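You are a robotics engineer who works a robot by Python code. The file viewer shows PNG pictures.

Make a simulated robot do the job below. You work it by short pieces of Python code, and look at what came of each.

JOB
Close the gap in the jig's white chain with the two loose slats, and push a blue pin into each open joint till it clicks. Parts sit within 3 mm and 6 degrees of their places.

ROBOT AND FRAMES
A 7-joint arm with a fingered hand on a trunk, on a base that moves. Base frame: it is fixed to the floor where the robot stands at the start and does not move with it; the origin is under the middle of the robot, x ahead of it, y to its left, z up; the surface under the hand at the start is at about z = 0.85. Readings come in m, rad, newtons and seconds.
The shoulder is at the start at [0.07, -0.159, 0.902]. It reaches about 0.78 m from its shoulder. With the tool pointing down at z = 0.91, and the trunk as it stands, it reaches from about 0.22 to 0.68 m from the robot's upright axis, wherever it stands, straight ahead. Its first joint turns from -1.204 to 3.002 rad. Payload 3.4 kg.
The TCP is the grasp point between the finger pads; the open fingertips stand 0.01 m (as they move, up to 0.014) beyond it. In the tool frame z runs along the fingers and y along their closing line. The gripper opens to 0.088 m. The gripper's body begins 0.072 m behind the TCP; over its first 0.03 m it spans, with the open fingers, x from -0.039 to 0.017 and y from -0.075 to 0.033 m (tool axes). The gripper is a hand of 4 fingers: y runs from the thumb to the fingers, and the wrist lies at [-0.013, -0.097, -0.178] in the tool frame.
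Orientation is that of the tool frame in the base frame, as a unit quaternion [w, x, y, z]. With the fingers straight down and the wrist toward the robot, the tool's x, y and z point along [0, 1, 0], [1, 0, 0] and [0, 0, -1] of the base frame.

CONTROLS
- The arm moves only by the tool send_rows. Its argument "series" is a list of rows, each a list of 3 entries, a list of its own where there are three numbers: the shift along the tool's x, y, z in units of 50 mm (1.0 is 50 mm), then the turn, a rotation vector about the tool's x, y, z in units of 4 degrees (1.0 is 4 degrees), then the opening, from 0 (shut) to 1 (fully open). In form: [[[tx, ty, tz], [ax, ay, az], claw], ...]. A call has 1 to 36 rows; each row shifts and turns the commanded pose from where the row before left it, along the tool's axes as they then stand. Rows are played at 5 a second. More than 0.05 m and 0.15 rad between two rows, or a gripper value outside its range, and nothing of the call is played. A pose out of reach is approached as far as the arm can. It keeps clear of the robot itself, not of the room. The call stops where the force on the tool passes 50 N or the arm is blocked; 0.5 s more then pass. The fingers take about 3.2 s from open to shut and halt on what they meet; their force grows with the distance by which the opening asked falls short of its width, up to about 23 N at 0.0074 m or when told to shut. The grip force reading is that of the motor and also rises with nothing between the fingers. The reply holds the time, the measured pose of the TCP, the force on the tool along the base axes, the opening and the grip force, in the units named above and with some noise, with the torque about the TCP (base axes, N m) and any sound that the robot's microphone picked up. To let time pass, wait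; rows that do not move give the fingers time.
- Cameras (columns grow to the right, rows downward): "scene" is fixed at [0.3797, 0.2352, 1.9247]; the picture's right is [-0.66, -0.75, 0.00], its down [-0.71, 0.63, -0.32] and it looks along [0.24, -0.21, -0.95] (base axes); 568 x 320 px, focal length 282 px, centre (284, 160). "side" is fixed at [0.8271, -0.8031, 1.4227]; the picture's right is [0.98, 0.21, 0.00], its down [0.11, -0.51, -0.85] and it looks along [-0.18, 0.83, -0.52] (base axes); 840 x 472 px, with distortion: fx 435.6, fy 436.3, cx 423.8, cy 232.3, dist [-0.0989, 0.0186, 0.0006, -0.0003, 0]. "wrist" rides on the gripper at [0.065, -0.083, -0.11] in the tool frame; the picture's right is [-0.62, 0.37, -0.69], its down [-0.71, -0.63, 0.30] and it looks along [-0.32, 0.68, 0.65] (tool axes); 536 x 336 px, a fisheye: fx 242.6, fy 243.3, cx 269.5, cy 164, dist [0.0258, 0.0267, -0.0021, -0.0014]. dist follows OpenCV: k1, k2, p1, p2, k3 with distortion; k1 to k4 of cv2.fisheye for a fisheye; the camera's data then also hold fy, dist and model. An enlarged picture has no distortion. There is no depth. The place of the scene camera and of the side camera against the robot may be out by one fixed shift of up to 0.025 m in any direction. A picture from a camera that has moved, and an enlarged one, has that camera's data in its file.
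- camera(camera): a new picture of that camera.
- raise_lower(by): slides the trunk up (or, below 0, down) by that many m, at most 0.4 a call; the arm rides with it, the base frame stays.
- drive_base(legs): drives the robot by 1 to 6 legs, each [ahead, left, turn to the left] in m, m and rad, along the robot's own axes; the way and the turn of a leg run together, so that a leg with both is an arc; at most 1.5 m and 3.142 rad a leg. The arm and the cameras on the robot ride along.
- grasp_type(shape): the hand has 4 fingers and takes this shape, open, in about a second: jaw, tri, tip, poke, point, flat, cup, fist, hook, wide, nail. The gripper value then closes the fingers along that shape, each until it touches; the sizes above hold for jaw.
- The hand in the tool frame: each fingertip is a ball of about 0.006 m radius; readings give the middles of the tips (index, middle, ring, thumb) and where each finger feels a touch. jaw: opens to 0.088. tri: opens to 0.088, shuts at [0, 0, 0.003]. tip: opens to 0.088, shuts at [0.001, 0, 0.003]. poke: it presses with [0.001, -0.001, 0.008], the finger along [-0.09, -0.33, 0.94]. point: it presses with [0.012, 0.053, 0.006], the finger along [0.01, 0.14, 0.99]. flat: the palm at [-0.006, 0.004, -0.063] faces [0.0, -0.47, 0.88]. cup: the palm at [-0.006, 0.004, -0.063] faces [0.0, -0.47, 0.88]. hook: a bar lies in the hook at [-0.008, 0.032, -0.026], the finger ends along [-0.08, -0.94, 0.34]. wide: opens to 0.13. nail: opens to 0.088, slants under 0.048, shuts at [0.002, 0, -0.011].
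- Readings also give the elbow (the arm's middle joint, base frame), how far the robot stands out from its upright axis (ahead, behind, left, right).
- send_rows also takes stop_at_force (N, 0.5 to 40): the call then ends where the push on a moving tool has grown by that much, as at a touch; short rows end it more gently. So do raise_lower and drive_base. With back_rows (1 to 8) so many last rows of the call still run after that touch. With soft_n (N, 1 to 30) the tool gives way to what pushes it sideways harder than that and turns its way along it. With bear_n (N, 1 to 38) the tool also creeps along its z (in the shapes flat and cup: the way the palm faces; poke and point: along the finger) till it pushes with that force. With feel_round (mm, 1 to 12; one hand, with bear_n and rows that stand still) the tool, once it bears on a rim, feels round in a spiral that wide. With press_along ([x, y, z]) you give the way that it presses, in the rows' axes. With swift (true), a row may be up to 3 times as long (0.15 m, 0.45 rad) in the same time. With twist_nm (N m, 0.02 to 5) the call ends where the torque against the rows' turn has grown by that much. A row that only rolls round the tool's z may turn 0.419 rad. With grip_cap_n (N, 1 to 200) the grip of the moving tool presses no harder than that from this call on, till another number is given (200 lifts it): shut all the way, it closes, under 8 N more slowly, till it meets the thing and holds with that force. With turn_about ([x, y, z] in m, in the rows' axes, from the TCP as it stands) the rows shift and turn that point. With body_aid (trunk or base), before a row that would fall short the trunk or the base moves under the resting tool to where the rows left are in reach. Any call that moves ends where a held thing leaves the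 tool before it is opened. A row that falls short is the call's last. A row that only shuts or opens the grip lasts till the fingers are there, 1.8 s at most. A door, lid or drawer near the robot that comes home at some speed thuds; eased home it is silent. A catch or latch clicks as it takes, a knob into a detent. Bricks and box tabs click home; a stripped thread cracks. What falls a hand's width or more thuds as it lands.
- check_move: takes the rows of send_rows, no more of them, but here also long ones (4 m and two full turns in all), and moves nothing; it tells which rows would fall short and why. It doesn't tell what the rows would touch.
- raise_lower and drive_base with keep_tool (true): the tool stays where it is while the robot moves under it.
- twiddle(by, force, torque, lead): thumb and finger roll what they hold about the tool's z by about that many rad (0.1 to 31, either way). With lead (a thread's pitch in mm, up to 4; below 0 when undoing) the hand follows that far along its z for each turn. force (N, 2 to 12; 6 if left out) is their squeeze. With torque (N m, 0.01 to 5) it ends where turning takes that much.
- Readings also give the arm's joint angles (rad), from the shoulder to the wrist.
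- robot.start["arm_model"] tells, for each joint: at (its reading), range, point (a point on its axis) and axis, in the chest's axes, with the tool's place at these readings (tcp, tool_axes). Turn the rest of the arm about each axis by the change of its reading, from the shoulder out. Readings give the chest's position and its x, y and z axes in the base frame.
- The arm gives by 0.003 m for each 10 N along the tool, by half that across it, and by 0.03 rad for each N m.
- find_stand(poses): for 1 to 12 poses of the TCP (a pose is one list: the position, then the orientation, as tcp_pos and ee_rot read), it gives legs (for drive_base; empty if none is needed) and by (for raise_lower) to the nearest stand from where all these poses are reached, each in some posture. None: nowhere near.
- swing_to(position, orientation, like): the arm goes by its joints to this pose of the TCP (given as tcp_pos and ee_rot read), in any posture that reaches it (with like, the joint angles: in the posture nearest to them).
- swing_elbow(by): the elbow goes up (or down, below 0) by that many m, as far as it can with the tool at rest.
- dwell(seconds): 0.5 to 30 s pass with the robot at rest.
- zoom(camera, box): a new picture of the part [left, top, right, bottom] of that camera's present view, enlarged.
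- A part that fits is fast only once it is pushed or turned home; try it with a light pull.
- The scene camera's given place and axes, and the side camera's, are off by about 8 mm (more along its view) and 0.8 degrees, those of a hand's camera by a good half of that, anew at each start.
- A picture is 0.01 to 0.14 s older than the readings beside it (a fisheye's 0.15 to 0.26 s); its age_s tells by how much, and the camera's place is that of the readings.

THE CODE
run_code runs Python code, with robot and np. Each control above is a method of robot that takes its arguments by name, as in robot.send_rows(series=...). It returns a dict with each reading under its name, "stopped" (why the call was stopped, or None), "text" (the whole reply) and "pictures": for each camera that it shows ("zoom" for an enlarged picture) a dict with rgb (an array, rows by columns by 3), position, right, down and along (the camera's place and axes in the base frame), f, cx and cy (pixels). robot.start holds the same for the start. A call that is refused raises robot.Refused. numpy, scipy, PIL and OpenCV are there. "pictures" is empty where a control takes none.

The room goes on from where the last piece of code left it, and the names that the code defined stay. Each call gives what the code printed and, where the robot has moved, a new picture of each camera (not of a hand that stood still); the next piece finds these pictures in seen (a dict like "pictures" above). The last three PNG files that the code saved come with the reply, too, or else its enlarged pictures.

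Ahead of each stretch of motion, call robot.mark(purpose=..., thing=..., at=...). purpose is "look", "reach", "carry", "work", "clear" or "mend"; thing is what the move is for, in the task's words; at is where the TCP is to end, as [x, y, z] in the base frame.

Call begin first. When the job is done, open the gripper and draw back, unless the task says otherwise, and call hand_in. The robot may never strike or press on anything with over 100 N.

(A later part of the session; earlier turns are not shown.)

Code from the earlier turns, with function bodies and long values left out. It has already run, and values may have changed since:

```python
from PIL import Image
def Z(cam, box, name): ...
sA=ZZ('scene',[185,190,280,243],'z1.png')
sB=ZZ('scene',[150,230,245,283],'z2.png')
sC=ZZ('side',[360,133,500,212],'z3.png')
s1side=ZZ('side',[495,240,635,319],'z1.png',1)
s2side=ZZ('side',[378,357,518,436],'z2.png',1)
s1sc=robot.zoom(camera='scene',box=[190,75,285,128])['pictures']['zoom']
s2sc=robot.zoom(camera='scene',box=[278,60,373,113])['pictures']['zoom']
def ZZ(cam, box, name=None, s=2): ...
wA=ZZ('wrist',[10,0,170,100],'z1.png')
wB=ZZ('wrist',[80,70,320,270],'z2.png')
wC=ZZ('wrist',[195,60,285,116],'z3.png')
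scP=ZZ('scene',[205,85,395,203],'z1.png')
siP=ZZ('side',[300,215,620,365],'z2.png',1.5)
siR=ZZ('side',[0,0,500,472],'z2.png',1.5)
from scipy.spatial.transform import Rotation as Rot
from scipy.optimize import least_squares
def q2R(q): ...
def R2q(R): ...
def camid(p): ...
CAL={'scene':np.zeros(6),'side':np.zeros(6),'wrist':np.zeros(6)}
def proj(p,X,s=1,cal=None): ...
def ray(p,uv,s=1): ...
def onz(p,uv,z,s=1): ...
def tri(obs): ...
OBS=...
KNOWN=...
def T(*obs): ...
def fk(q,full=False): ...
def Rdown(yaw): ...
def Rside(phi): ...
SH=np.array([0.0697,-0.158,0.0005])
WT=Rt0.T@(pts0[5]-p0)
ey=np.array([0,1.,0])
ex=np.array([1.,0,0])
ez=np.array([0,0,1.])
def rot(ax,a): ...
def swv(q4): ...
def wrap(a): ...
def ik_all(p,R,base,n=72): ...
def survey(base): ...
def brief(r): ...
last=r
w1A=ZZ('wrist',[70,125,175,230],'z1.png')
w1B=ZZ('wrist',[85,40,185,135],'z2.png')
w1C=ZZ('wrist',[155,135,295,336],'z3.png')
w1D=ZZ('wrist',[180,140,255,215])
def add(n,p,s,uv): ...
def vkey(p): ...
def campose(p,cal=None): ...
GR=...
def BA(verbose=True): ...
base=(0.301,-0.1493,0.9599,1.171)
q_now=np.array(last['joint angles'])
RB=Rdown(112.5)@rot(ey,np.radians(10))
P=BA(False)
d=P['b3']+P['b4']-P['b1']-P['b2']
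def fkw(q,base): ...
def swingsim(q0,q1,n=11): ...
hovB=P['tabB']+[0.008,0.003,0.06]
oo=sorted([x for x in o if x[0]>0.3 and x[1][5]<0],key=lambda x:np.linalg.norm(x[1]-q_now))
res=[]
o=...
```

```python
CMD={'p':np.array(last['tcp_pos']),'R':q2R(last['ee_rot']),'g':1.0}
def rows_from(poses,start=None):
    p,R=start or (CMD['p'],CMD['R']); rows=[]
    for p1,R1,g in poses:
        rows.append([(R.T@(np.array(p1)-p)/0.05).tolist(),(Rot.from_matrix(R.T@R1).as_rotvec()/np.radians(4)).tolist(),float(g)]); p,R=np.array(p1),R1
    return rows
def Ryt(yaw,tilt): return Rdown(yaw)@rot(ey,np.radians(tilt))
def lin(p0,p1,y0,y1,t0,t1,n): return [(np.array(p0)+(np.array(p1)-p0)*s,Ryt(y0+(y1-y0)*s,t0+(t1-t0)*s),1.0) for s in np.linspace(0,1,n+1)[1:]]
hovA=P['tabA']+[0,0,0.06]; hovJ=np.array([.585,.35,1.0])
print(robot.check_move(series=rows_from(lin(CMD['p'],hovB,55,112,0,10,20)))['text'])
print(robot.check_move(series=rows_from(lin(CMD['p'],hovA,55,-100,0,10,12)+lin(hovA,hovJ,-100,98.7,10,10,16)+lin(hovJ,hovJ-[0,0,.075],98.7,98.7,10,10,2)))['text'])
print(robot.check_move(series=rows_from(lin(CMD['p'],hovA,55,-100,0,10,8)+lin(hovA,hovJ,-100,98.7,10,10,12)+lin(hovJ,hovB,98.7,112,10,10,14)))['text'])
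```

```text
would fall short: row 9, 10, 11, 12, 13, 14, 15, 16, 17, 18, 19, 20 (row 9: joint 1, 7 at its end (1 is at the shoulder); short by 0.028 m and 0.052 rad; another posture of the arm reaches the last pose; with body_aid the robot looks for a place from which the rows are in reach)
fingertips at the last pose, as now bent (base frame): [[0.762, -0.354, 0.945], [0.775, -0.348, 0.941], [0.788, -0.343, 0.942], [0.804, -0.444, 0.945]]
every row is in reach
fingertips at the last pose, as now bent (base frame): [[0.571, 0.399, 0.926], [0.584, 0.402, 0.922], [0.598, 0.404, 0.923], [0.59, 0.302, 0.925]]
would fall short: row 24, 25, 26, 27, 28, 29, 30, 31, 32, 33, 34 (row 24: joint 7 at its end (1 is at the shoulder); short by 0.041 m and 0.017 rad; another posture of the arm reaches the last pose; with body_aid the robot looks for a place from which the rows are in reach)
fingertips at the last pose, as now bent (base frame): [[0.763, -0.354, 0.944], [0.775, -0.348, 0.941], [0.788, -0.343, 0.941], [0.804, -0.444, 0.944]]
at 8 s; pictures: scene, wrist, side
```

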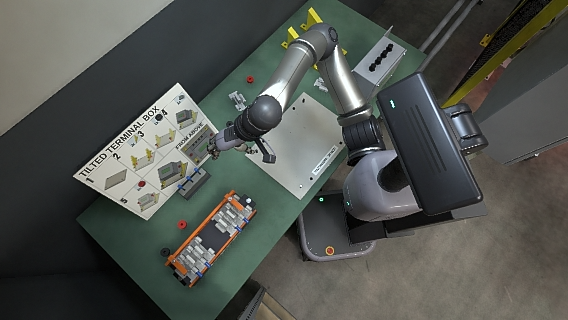

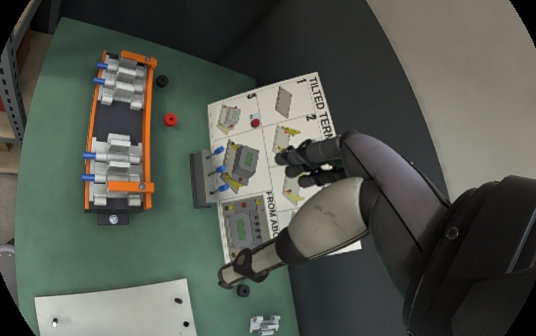

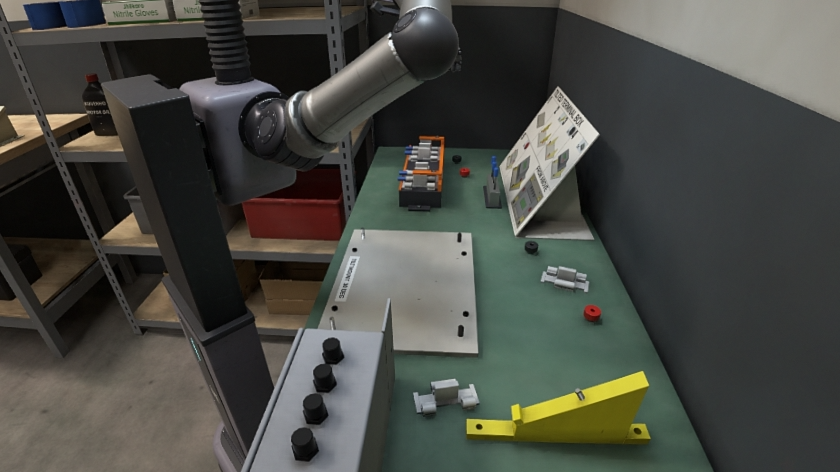

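```python
sc0=dict(robot.start['pictures']['scene'])
sTR=tri([(siR,1.5,(887,218)),(sc0,1,(178,83))]); sBR=tri([(siP,1.5,(838,145)),(scP,2,(163,300)),(wB,2,(560,121))]); sTL=tri([(wA,2,(773,99)),(siR,1.5,(830,150)),(sc0,1,(72.5,177))])
print(sTR,sBR,sTL)
add('a1',s1side,1,(283,186));add('a1',s1sc,2,(598,436));add('a1',wC,2,(407,570));add('a1',w1C,2,(695,884))
add('a2',s1side,1,(267,244));add('a2',s1sc,2,(688,389));add('a2',wC,2,(487,687));add('a2',w1C,2,(688,978))
add('a3',s1side,1,(549,308));add('a3',s1sc,2,(559,193));add('a3',wC,2,(676,589));add('a3',w1C,2,(826,961))
P=BA(False); d=P['a3']-P['a2']; print(P['a1'],P['a2'],P['a3'],np.degrees(np.arctan2(d[1],d[0])),np.linalg.norm(d),np.linalg.norm(P['a1']-P['a2']),P['tabA'],(P['a1']+P['a3'])/2)
def segd(X,a,b):
    t=np.clip((X-a)@(b-a)/((b-a)@(b-a)),0,1); return np.linalg.norm(X-a-t*(b-a))
for tl in (6,10,14):
    RA=Ryt(-99.8,tl); g=P['tabA']-[0,0,.011]; W=g+RA@WT
    print(tl,W,segd(W,sTR,sBR),ik_all(g,RA,base)[1],g+RA@[.065,-.083,-.11])
```

```text
[1.019  0.1086 1.1098] [0.8691 0.086  0.8521] [0.9555 0.5254 1.1132]
[ 0.9326 -0.0427  0.8522] [ 0.9264 -0.0787  0.8521] [ 1.0209 -0.0954  0.8522] -10.041529320905372 0.09598135003749686 0.036503711002442006 [ 0.9764 -0.0688  0.8841] [ 0.9767 -0.0691  0.8522]
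6 [0.9623 0.032  1.0487] 0.07252641311733532 0.5506311210050316 [1.0429 0.0039 0.9893]
10 [0.9503 0.0341 1.0461] 0.07281916950212061 0.5413689969745604 [1.0348 0.0053 0.9927]
14 [0.9385 0.0361 1.0426] 0.0740192556831493 0.5326077022600147 [1.0265 0.0068 0.9956]
at 8 s; pictures: none, as the robot has not moved
```

```python
from scipy.special import comb
LOG=[]
def bez(C,s):
    C=np.array(C,float); n=len(C)-1
    return sum(comb(n,i)*s**i*(1-s)**(n-i)*C[i] for i in range(n+1))
def timed(f,dp=0.04,dr=0.135,nmin=3):
    ss=np.linspace(0,1,201); W=[f(s) for s in ss]
    c=[max(np.linalg.norm(b[0]-a[0])/dp,Rot.from_matrix(a[1].T@b[1]).magnitude()/dr,1e-6) for a,b in zip(W,W[1:])]
    c=np.r_[0,np.cumsum(c)]; n=max(int(np.ceil(c[-1]))+2,nmin)
    w=np.ones(n); 
    if n>=4: w[0]=w[-1]=1/3; w[1]=w[-2]=2/3
    return [f(s) for s in np.interp(np.cumsum(w)/w.sum()*c[-1],c,ss)]
def show(r):
    print('t',r['time_s'],'stopped:',r['stopped'],'tcp',r['tcp_pos'],'cmd',CMD['p'],'rot err deg',np.degrees(Rot.from_matrix(q2R(r['ee_rot'])@CMD['R'].T).as_rotvec()).round(2))
    print('  F',r['contact_force'],'T',r['ft_torque'],'w',r['width'],'gf',r['grasp_force'],'q',r['joint angles'],'elbow',r['elbow'])
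    known=('time_s','tcp_pos','ee_rot','contact_force','ft_torque','width','grasp_force','shape','joint angles','elbow','trunk travel','robot x','stands out','chest')
    for l in r['text'].split('\n'):
        if not l.startswith(known): print('  ',l)
def go(poses,check=True,**kw):
    global last
    rows=rows_from(poses)
    if check:
        t=robot.check_move(series=rows)['text']
        if 'every row is in reach' not in t: print(t); raise RuntimeError('not in reach')
    r=robot.send_rows(series=rows,**kw); last=r; LOG.append({k:v for k,v in r.items() if k!='pictures'})
    CMD.update(p=np.array(poses[-1][0]),R=poses[-1][1],g=poses[-1][2])
    show(r)
    if r['stopped'] or 'soft_n' in kw or 'bear_n' in kw: CMD.update(p=np.array(r['tcp_pos']),R=q2R(r['ee_rot']))
    return r
hovA=P['tabA']+[0,0,0.045]
robot.mark(purpose='reach',thing='far loose slat',at=(P['tabA']-[0,0,.011]).tolist())
r=robot.grasp_type(shape='tri'); show(r)
p0=CMD['p'].copy()
yaw0=np.degrees(np.arctan2(CMD['R'][1,1],CMD['R'][0,1]))
path=timed(lambda s:(bez([p0,[0.88,-0.07,1.10],hovA],s),Ryt(yaw0+(-100-yaw0)*s,10*s),1-0.65*min(1,s*1.2)))
print(len(path)); r=go(path)
```

```text
t 8.5 stopped: None tcp [0.6542, 0.1409, 1.2202] cmd [0.655  0.1412 1.2194] rot err deg [0. 0. 0.]
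  F [0.5, 0.6, -0.2] T [-0.01, -0.04, -0.02] w 0.0866 gf 0.1 q [2.581, 0.929, 1.199, 2.004, 1.738, 1.415, -2.121] elbow [0.704, -0.2128, 1.3255]
   fingertips: [[0.0063, 0.0484, 0.0021], [-0.007, 0.0503, 0.0029], [-0.021, -0.0059, -0.042], [0.0003, -0.0506, 0.0009]]
23
t 14.3 stopped: None tcp [0.9752, -0.068, 0.9309] cmd [ 0.9764 -0.0688  0.9291] rot err deg [ 0.29 -0.05  0.12]
  F [-0.2, 0.7, 0.1] T [-0.01, -0.02, 0.01] w 0.0301 gf 0.1 q [1.866, 0.942, 0.74, 1.019, 1.614, 1.686, -0.41] elbow [0.7469, -0.1595, 1.2038]
   fingertips: [[0.0067, 0.0206, 0.0032], [-0.0083, 0.0212, 0.0032], [-0.0213, -0.0061, -0.0458], [-0.0006, -0.0216, 0.0031]]
   joints allow a turn about the tool's z of: [0.698, -2.443]
at 14 s; pictures: scene, wrist, side
```

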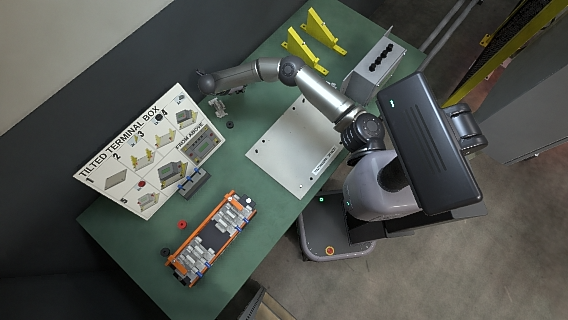

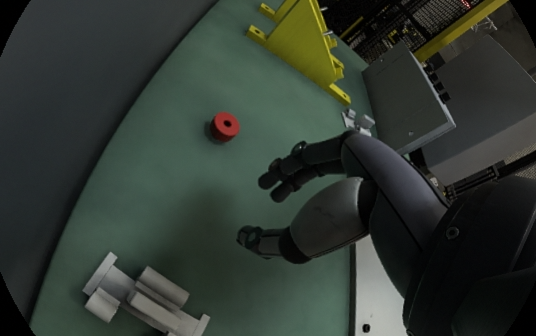

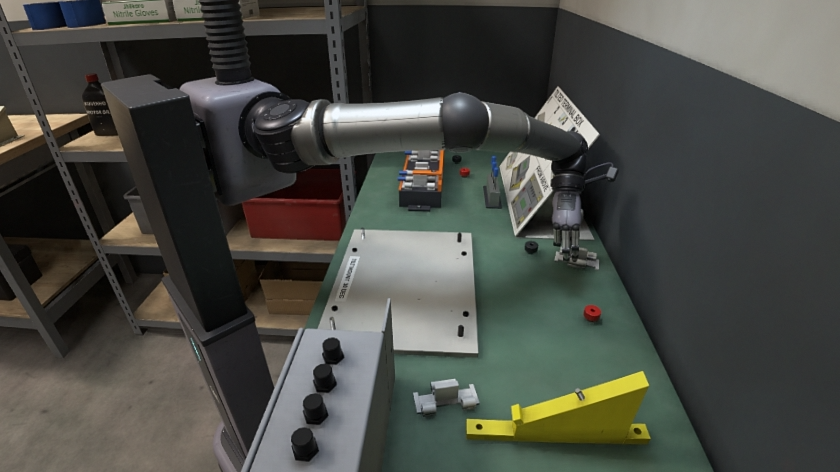

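```python
print(last['text'])
st2=last
s1side2=ZZ('side',[505,215,645,294],'z1.png',1.5)
s1sc2=ZZ('scene',[175,70,270,123],'z2.png')
w2A=ZZ('wrist',[75,235,220,336],'z3.png')
w2B=ZZ('wrist',[200,20,385,150])
```

```text
time_s: 14.3
tcp_pos: [0.9752, -0.068, 0.9309]
ee_rot: [0.005, 0.992, -0.086, 0.087]
contact_force: [-0.2, 0.7, 0.1]
ft_torque: [-0.01, -0.02, 0.01]
width: 0.0301
grasp_force: 0.1
shape: tri
fingertips: [[0.0067, 0.0206, 0.0032], [-0.0083, 0.0212, 0.0032], [-0.0213, -0.0061, -0.0458], [-0.0006, -0.0216, 0.0031]]
joint angles: [1.866, 0.942, 0.74, 1.019, 1.614, 1.686, -0.41]
elbow: [0.7469, -0.1595, 1.2038]
joints allow a turn about the tool's z of: [0.698, -2.443]
trunk travel left (down, up): [-0.793, 0.047]
robot x, y, heading: [0.2981, -0.1482, 0.962]
stands out: [0.577, 0.23, 0.26, 0.536]
chest position: [0.3013, -0.1494, 1.171]
chest axes: [[0.5737, 0.8191, -0.0007], [-0.8191, 0.5737, 0.0018], [0.0019, -0.0005, 1.0]]
z1.png (475, 840, 3) {'position': array([ 0.8271, -0.8031,  1.4227]), 'right': array([0.9781, 0.208 , 0.    ]), 'down': array([ 0.1091, -0.5132, -0.8513]), 'along': array([-0.1771,  0.8327, -0.5247]), 'f': 2506.5, 'cx': -469.0, 'cy': 106.3, 'age_s': 0.026}
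z2.png (320, 568, 3) {'position': array([0.3797, 0.2352, 1.9247]), 'right': array([-0.663 , -0.7486,  0.    ]), 'down': array([-0.7088,  0.6278, -0.3215]), 'along': array([ 0.2407, -0.2132, -0.9469]), 'f': 1685.6, 'cx': 651.7, 'cy': 539.7, 'age_s': 0.023}
z3.png (536, 536, 3) {'position': array([1.0321, 0.0058, 1.0496]), 'right': array([-0.7832, -0.2409,  0.5731]), 'down': array([-0.5341,  0.7325, -0.422 ]), 'along': array([-0.3182, -0.6367, -0.7024]), 'f': 536.1, 'cx': 649.7, 'cy': -99.9, 'age_s': 0.199}
None (536, 536, 3) {'position': array([1.0321, 0.0058, 1.0496]), 'right': array([-0.7832, -0.2409,  0.5731]), 'down': array([-0.5341,  0.7325, -0.422 ]), 'along': array([-0.3182, -0.6367, -0.7024]), 'f': 591.7, 'cx': 194.9, 'cy': 496.8, 'age_s': 0.199}
at 14 s; pictures: z1.png, z2.png, z3.png
```

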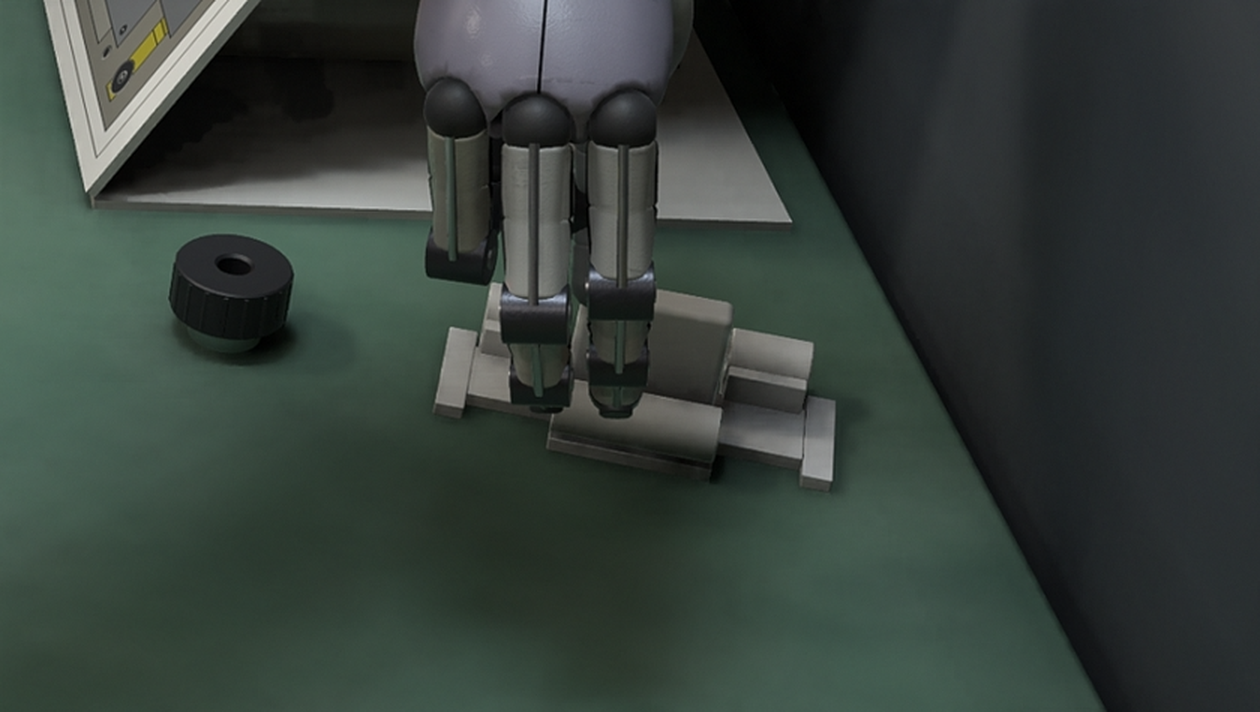

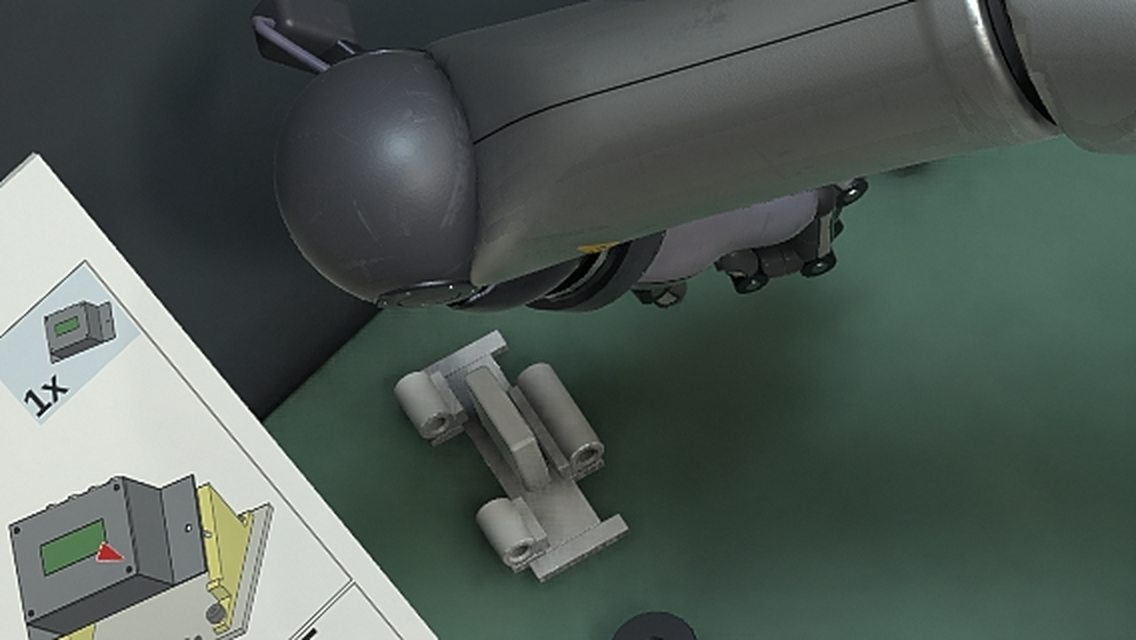

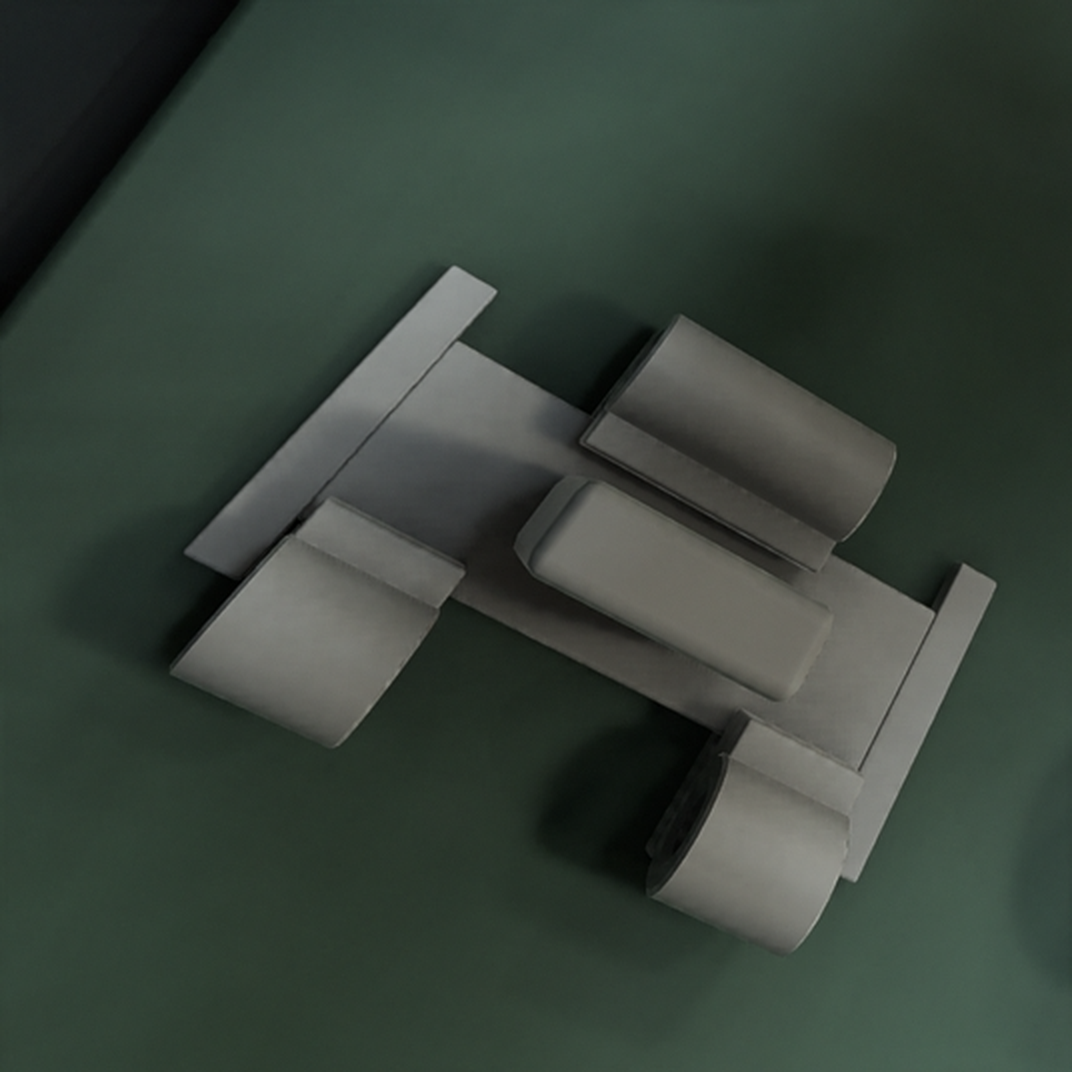

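```python
Image.fromarray(w2B['rgb']).resize((1072,1072),Image.LANCZOS).save('z1.png')
add('A1',s1side2,1.5,(450,327));add('A1',s1sc2,2,(540,577));add('A1',w2A,2,(857,882))
add('A2',s1side2,1.5,(433,404));add('A2',s1sc2,2,(629,529));add('A2',w2A,2,(997,584))
add('A3',s1side2,1.5,(832,481));add('A3',s1sc2,2,(499,330));add('A3',w2A,2,(454,266))
add('A4',s1side2,1.5,(836,402));add('A4',w2A,2,(183,554))
add('tabA2',s1sc2,2,(502,407));add('tabA2',w2A,2,(690,592))
add('nutK',s1side2,1.5,(233,264))
P=BA(False)
for k in ['A1','A2','A3','A4','tabA2']: print(k,P[k],np.round([np.linalg.norm(proj(p,P[k],s_)-uv) for p,s_,uv in OBS[k]],1))
d=P['A3']+P['A4']-P['A1']-P['A2']; print(np.degrees(np.arctan2(d[1],d[0])),np.linalg.norm(d)/2,CAL)
print(proj(w2B,[P['nutR'],P['yh'],P['tabB']],2))
tp=np.array(last['fingertips'])@q2R(last['ee_rot']).T+last['tcp_pos']; print(proj(s1side2,tp,1.5),proj(s1sc2,tp,2))
print('wall/table edge',onz(s1side2,(790,120),.848,1.5),onz(s1side2,(1105,710),.848,1.5))
print('sign foot',onz(s1side2,(791,221),.85,1.5),onz(s1side2,(95,203),.85,1.5))
siW=ZZ('side',[480,70,680,270],'z2.png',1.5)
scW=ZZ('scene',[160,40,280,130],'z3.png',2)
```

```text
A1 [0.9603 0.0409 0.8535] [0.2 0.1 0.2]
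A2 [0.9549 0.0053 0.8527] [0.5 1.3 0.7]
A3 [ 1.0496 -0.0089  0.8532] [0.4 1.  0. ]
A4 [1.0551 0.0271 0.8529] [0.3 0.2]
tabA2 [1.005  0.016  0.8837] [1.1 0.2]
-8.41369229497878 0.09577890244371724 {'scene': array([ 0.0128, -0.0051,  0.0103,  0.0065,  0.0132, -0.    ]), 'side': array([ 0.0063,  0.016 , -0.0096, -0.0054, -0.003 ,  0.0024]), 'wrist': array([-0.0025, -0.0033, -0.0094, -0.004 , -0.0027,  0.0034]), (np.float64(0.3579), np.float64(-0.0576), np.float64(1.3301), np.float64(0.6836), np.float64(-0.3231), np.float64(-0.6545)): array([ 0.0012,  0.0006,  0.001 , -0.0004,  0.0024,  0.001 ]), (np.float64(0.5534), np.float64(0.1101), np.float64(1.3307), np.float64(0.656), np.float64(0.3746), np.float64(-0.6552)): array([-0.0001, -0.    , -0.0001,  0.0002, -0.0007, -0.0004]), (np.float64(1.0321), np.float64(0.0058), np.float64(1.0496), np.float64(-0.3182), np.float64(-0.6367), np.float64(-0.7024)): array([ 0.    , -0.0001, -0.0001, -0.0002,  0.    ,  0.0003])}
[[181.6767 792.9374]
 [777.7821 640.2655]
 [916.7523 756.8447]]
[[615.5657 382.5976]
 [544.5523 379.3984]
 [495.497  126.4462]
 [600.381  281.2201]] [[768.0566 209.4232]
 [791.7409 244.9863]
 [731.7539 251.1334]
 [668.9274 282.8421]]
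wall/table edge [1.0622 0.1778 0.848 ] [ 1.1016 -0.0801  0.848 ]
sign foot [1.0553 0.1184 0.85  ] [0.8675 0.0887 0.85  ]
z2.png (475, 840, 3) {'position': array([ 0.8271, -0.8031,  1.4227]), 'right': array([0.9781, 0.208 , 0.    ]), 'down': array([ 0.1091, -0.5132, -0.8513]), 'along': array([-0.1771,  0.8327, -0.5247]), 'f': 987.2, 'cx': 50.9, 'cy': 386.2, 'age_s': 0.026}
z3.png (320, 568, 3) {'position': array([0.3797, 0.2352, 1.9247]), 'right': array([-0.663 , -0.7486,  0.    ]), 'down': array([-0.7088,  0.6278, -0.3215]), 'along': array([ 0.2407, -0.2132, -0.9469]), 'f': 1002.4, 'cx': 511.6, 'cy': 426.7, 'age_s': 0.023}
at 14 s; pictures: z1.png, z2.png, z3.png
```

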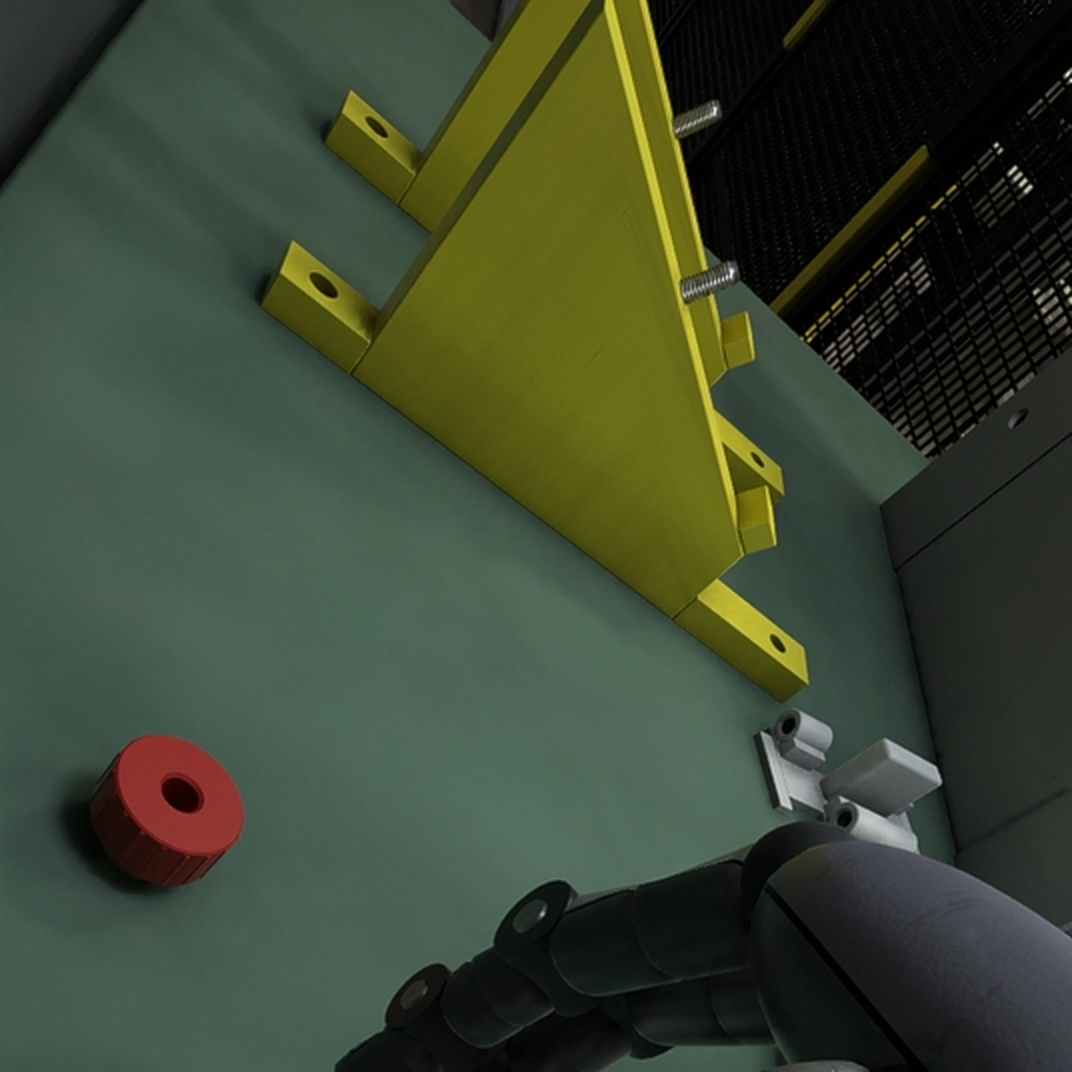

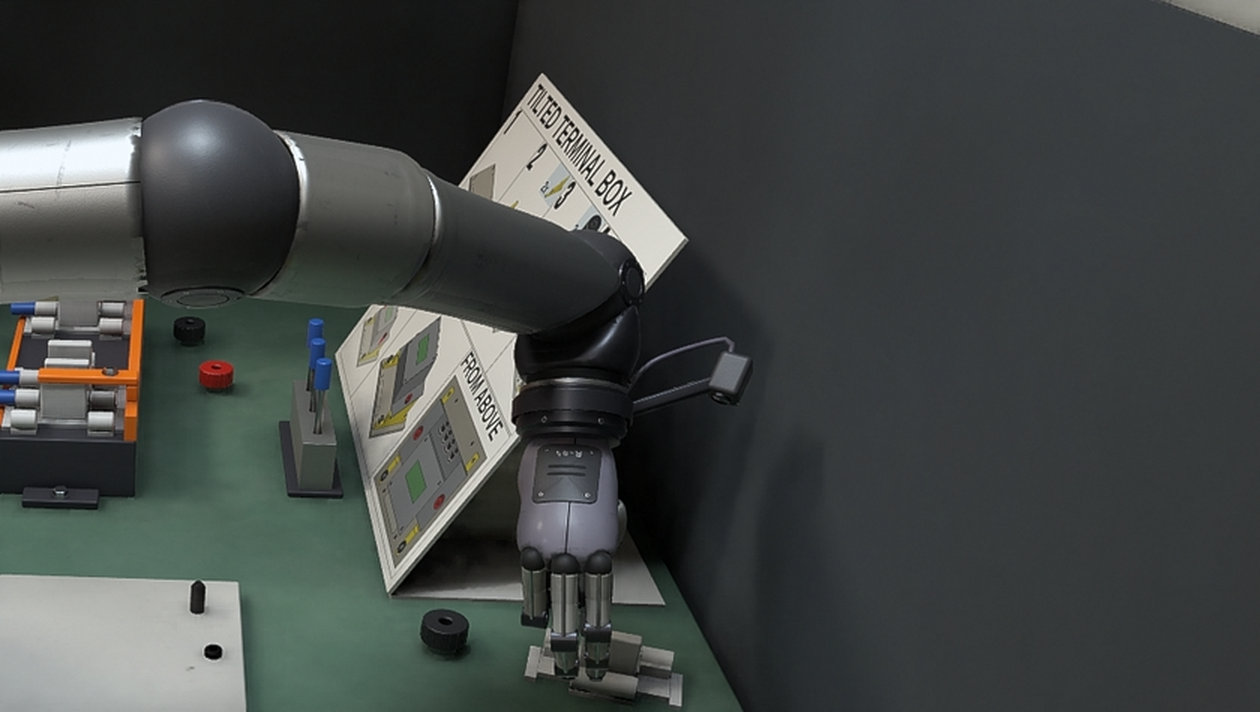

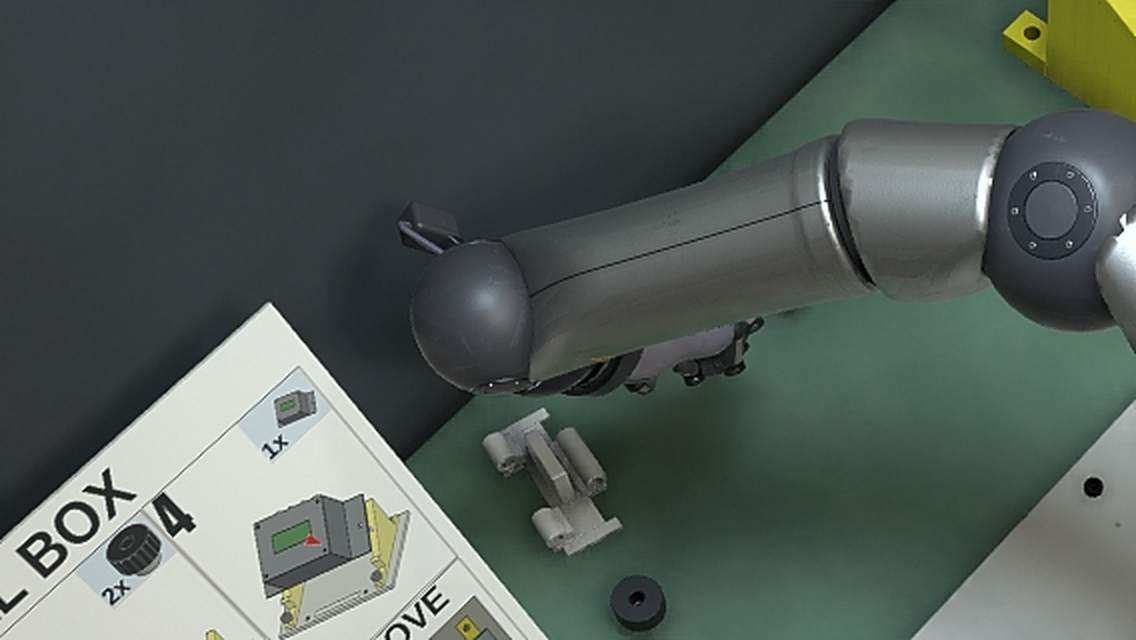

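```python
add('nutR',w2B,2,(182,793)); add('yh',w2B,2,(778,642)); add('tabB',w2B,2,(916,762)); add('b3',w2B,2,(781,809)); add('b4',w2B,2,(760,731))
add('sTR',siW,1.5,(689,240)); add('sTR',scW,2,(268,304)); add('nutK',scW,2,(637,598))
P=BA(False); sTR=P['sTR']; sBR=tri([(siP,1.5,(838,145)),(scP,2,(163,300)),(wB,2,(560,121))]); print(sTR,sBR,P['tabA2'],P['tabB'],np.linalg.norm(P['boltN']-P['boltF'])/7,CAL['wrist'])
uS=np.array([-0.151,0.9885,0]); vS=sTR-sBR; vS-=uS*(vS@uS); LS=np.linalg.norm(vS); vS/=LS
def dsign(X):
    d=X-sBR; a=np.clip(d@uS,0,.42); b=np.clip(d@vS,0,LS); return np.linalg.norm(d-a[:,None]*uS-b[:,None]*vS,axis=1)
def dwall(X): return (np.array([1.1016,-0.0801,0])-X)@np.array([0.9885,0.151,0])
ax7=np.array([0,.602,.7985])
HS=[(WT+ax7*t,0.04) for t in (0,.02,.04,.06)]+[(WT+ax7*.078+0.028*(np.cos(a)*ex+np.sin(a)*np.cross(ax7,ex)),0.012) for a in np.arange(12)*np.pi/6]+[(np.array([x,y,z]),0.016) for x in(-.024,.005) for y,z in((-.035,-.1),(-.01,-.085),(.015,-.07))]+[(np.array([.069,-.09,-.117]),.019),(np.array([.062,-.103,-.128]),.008),(np.array([.008,-.03,-.065]),.016)]
HP=np.array([h[0] for h in HS]); HR=np.array([h[1] for h in HS])
shw=rot(ez,base[2])@SH+[base[0],base[1],base[3]]
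def clear(p,R):
    X=HP@R.T+p; W=X[0]; f=(shw+[0.05,-0.08,0.1]-W); f/=np.linalg.norm(f)
    X2=np.array([W+f*t for t in (.04,.08,.12,.16)])
    return min((dsign(X)-HR).min(),(dsign(X2)-.042).min()),(dwall(X)-HR).min(),np.linalg.norm(W-shw)
gA=P['tabA2']-[0,0,.010]
def Rg(yaw,tilt,pitch): return Rdown(yaw)@rot(ey,np.radians(tilt))@rot(ex,np.radians(pitch))
for dy in (0,10,20):
  for pit in (0,8,14,20):
    print(dy,pit,[ (tl,np.round(np.array(clear(gA,Rg(-98.4+dy,tl,pit)))*1000).astype(int).tolist()) for tl in (10,20,30,40)])
# overlay of my hand model
import cv2
def overlay(p,X,r,name,s):
    im=cv2.resize(p['rgb'],None,fx=s,fy=s,interpolation=cv2.INTER_CUBIC); o,R=campose(p)
    for x,rr in zip(X,r):
        uv=proj(p,x,s); cv2.circle(im,(int(uv[0]),int(uv[1])),int(rr*p['f']*s/((x-o)@R[:,2])),(255,255,0),1)
    Image.fromarray(im).save(name)
X=HP@q2R(last['ee_rot']).T+last['tcp_pos']; overlay(siW,X,HR,'z1.png',1.5); overlay(scW,X,HR,'z2.png',2)
```

```text
[1.0157 0.1095 1.1124] [0.8666 0.0869 0.8532] [1.0049 0.016  0.8839] [ 0.779  -0.3988  0.8861] 0.03801052846386631 [-0.0025 -0.0032 -0.0095 -0.0035 -0.0022  0.0033]
0 0 [(10, [-40, -10, 602]), (20, [-37, 12, 582]), (30, [-29, 34, 566]), (40, [-29, 57, 555])]
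0 8 [(10, [-23, -3, 582]), (20, [-14, 21, 560]), (30, [-10, 45, 543]), (40, [-10, 69, 530])]
0 14 [(10, [-3, 2, 568]), (20, [3, 27, 545]), (30, [5, 52, 526]), (40, [3, 77, 513])]
0 20 [(10, [17, 7, 555]), (20, [20, 33, 531]), (30, [20, 59, 511]), (40, [18, 85, 497])]
10 0 [(10, [-34, 4, 584]), (20, [-23, 26, 562]), (30, [-15, 50, 543]), (40, [-12, 73, 530])]
10 8 [(10, [-11, 8, 568]), (20, [-1, 32, 543]), (30, [5, 57, 523]), (40, [-4, 82, 508])]
10 14 [(10, [7, 11, 557]), (20, [15, 36, 531]), (30, [13, 63, 509]), (40, [9, 89, 493])]
10 20 [(10, [26, 13, 547]), (20, [32, 40, 520]), (30, [27, 67, 497]), (40, [23, 94, 480])]
20 0 [(10, [-19, 19, 566]), (20, [-7, 42, 541]), (30, [1, 65, 521]), (40, [-11, 89, 506])]
20 8 [(10, [0, 20, 554]), (20, [12, 45, 527]), (30, [0, 70, 504]), (40, [1, 95, 487])]
20 14 [(10, [17, 21, 546]), (20, [22, 46, 518]), (30, [15, 73, 494]), (40, [16, 99, 476])]
20 20 [(10, [35, 21, 540]), (20, [33, 48, 510]), (30, [29, 75, 485]), (40, [31, 98, 467])]
at 14 s; pictures: z1.png, z2.png
```

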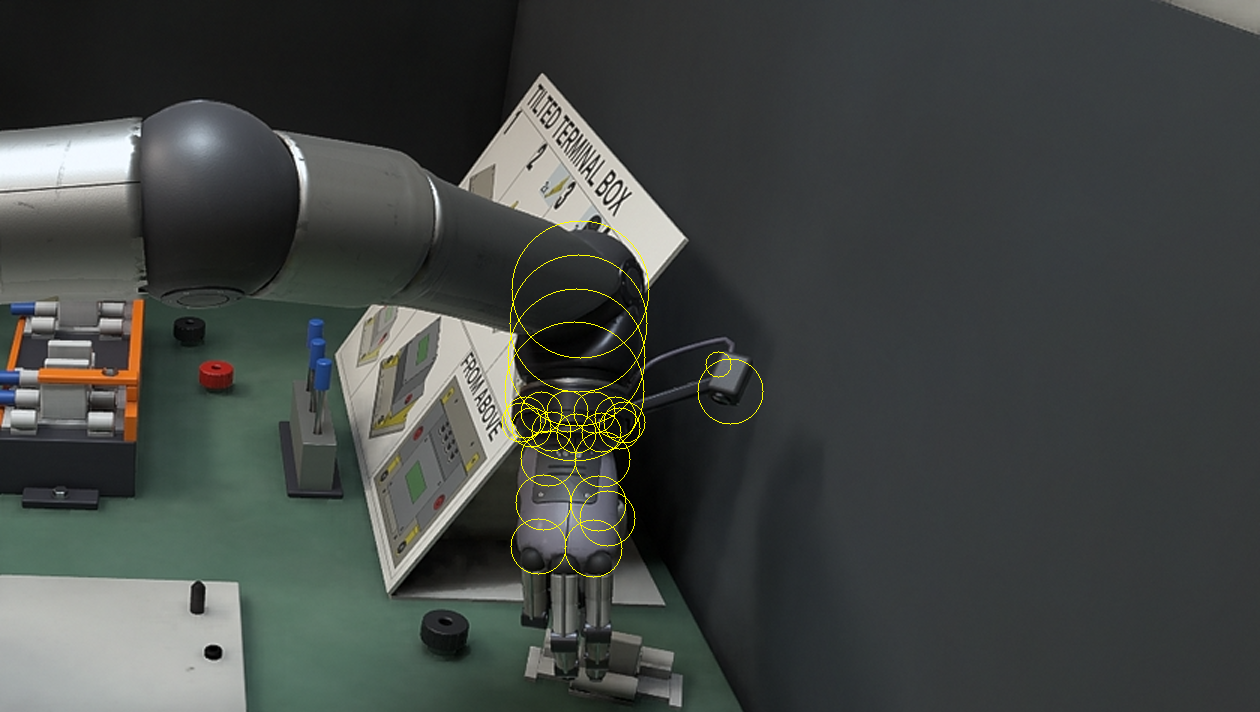

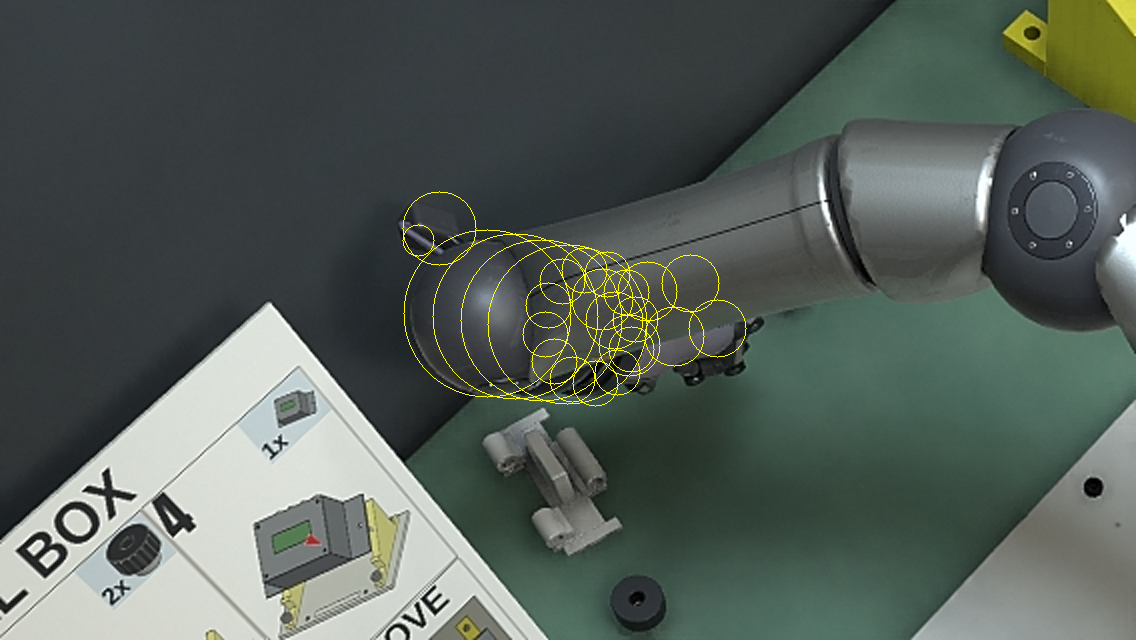

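```python
cA=(P['A1']+P['A2']+P['A3']+P['A4'])/4; d=P['A3']+P['A4']-P['A1']-P['A2']; hA=np.arctan2(d[1],d[0]); print(cA,np.degrees(hA),np.linalg.norm(d)/2,np.linalg.norm(P['A1']+P['A4']-P['A2']-P['A3'])/2)
RsA=rot(ez,hA+np.pi); oA=cA-[0,0,.004]
def loc(X): return np.round((X-oA)@RsA*1000,1)
print('runner inner',loc(onz(w2A,(497,291),cA[2],2)),loc(onz(w2A,(963,563),cA[2],2)))
print('plate',loc(onz(w2A,(460,341),cA[2],2)),loc(onz(w2A,(934,613),cA[2],2)),loc(onz(w2A,(600,672),cA[2],2)))
print('web',loc(tri([(w2A,2,(329,497)),(s1side2,1.5,(806,389))])),loc(tri([(w2A,2,(465,570)),(s1side2,1.5,(728,376))])))
print('runner bottom',loc(onz(s1side2,(829,491),oA[2],1.5)),loc(onz(s1side2,(434,414),oA[2],1.5)))
SM=dict(L=48,Li=41,W=18.1,Wp=11.7,t=4,tl=18,tt=5,th=35,kr=6.6,kz=10.6,p=19.0,k0=19,k1=20,k2=39.5,w0=9.5,wh=13.5)
def boxl(x0,x1,y0,y1,z0,z1):
    L=[]
    for z in(z0,z1): L.append([(x0,y0,z),(x1,y0,z),(x1,y1,z),(x0,y1,z),(x0,y0,z)])
    for x in(x0,x1):
        for y in(y0,y1): L.append([(x,y,z0),(x,y,z1)])
    return L
def circ(x,y,z,r): return [(x,y+r*np.cos(a),z+r*np.sin(a)) for a in np.linspace(0,2*np.pi,33)]
def slat_lines(m=SM):
    L=boxl(m['Li'],m['L'],-m['W'],m['W'],0,m['t'])+boxl(-m['L'],-m['Li'],-m['W'],m['W'],0,m['t'])+boxl(-m['tl'],m['tl'],-m['tt'],m['tt'],m['t'],m['th'])
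    for s in(1,-1):
        L+=[circ(s*m['k0'],m['p'],m['kz'],m['kr']),circ(s*m['k1'],-m['p'],m['kz'],m['kr']),circ(s*m['k2'],-m['p'],m['kz'],m['kr']),[(-m['Li'],s*m['Wp'],m['t']),(m['Li'],s*m['Wp'],m['t'])]]
    return [np.array(l)/1000 for l in L]
def draw(p,lines,name=None,s=2,crop=None,gamma=1,col=(255,0,0)):
    im=cv2.resize(((p['rgb']/255.)**gamma*255).astype(np.uint8),None,fx=s,fy=s,interpolation=cv2.INTER_CUBIC)
    for l in lines:
        uv=np.atleast_2d(proj(p,l,s))-0.5
        cv2.polylines(im,[np.round(uv*16).astype(np.int32)],False,col,1,cv2.LINE_AA,4)
    if crop: im=im[crop[1]:crop[3],crop[0]:crop[2]]
    if name: Image.fromarray(im).save(name)
    return im
def SL(o,R): return [l@R.T+o for l in slat_lines()]
draw(w2A,SL(oA,RsA),'z1.png',2,gamma=.7); draw(s1side2,SL(oA,RsA),'z2.png',3,(800,500,1750,1050),gamma=.7)
cB=(P['b1']+P['b2']+P['b3']+P['b4'])/4; d=P['b3']+P['b4']-P['b1']-P['b2']; hB=np.arctan2(d[1],d[0]); print(cB,np.degrees(hB))
_=draw(s2side,SL(cB-[0,0,.004],rot(ez,hB)),'z3.png',3,(600,330,1850,1100),gamma=.7)
```

```text
[1.0049 0.0161 0.8533] -8.359589642213546 0.09575519715238597 0.03617686356549067
runner inner [-41.1  18.2   4. ] [40.9 18.2  4. ]
plate [-40.3  11.4   4. ] [40.3 11.   4. ] [  1.7 -11.2   4. ]
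web [-39.4  -7.8  12.6] [-21.   -8.1  11.9]
runner bottom [-48.   16.6   0. ] [47.4 16.9  0. ]
[ 0.7792 -0.3989  0.854 ] 22.22803981513501
at 14 s; pictures: z1.png, z2.png, z3.png
```

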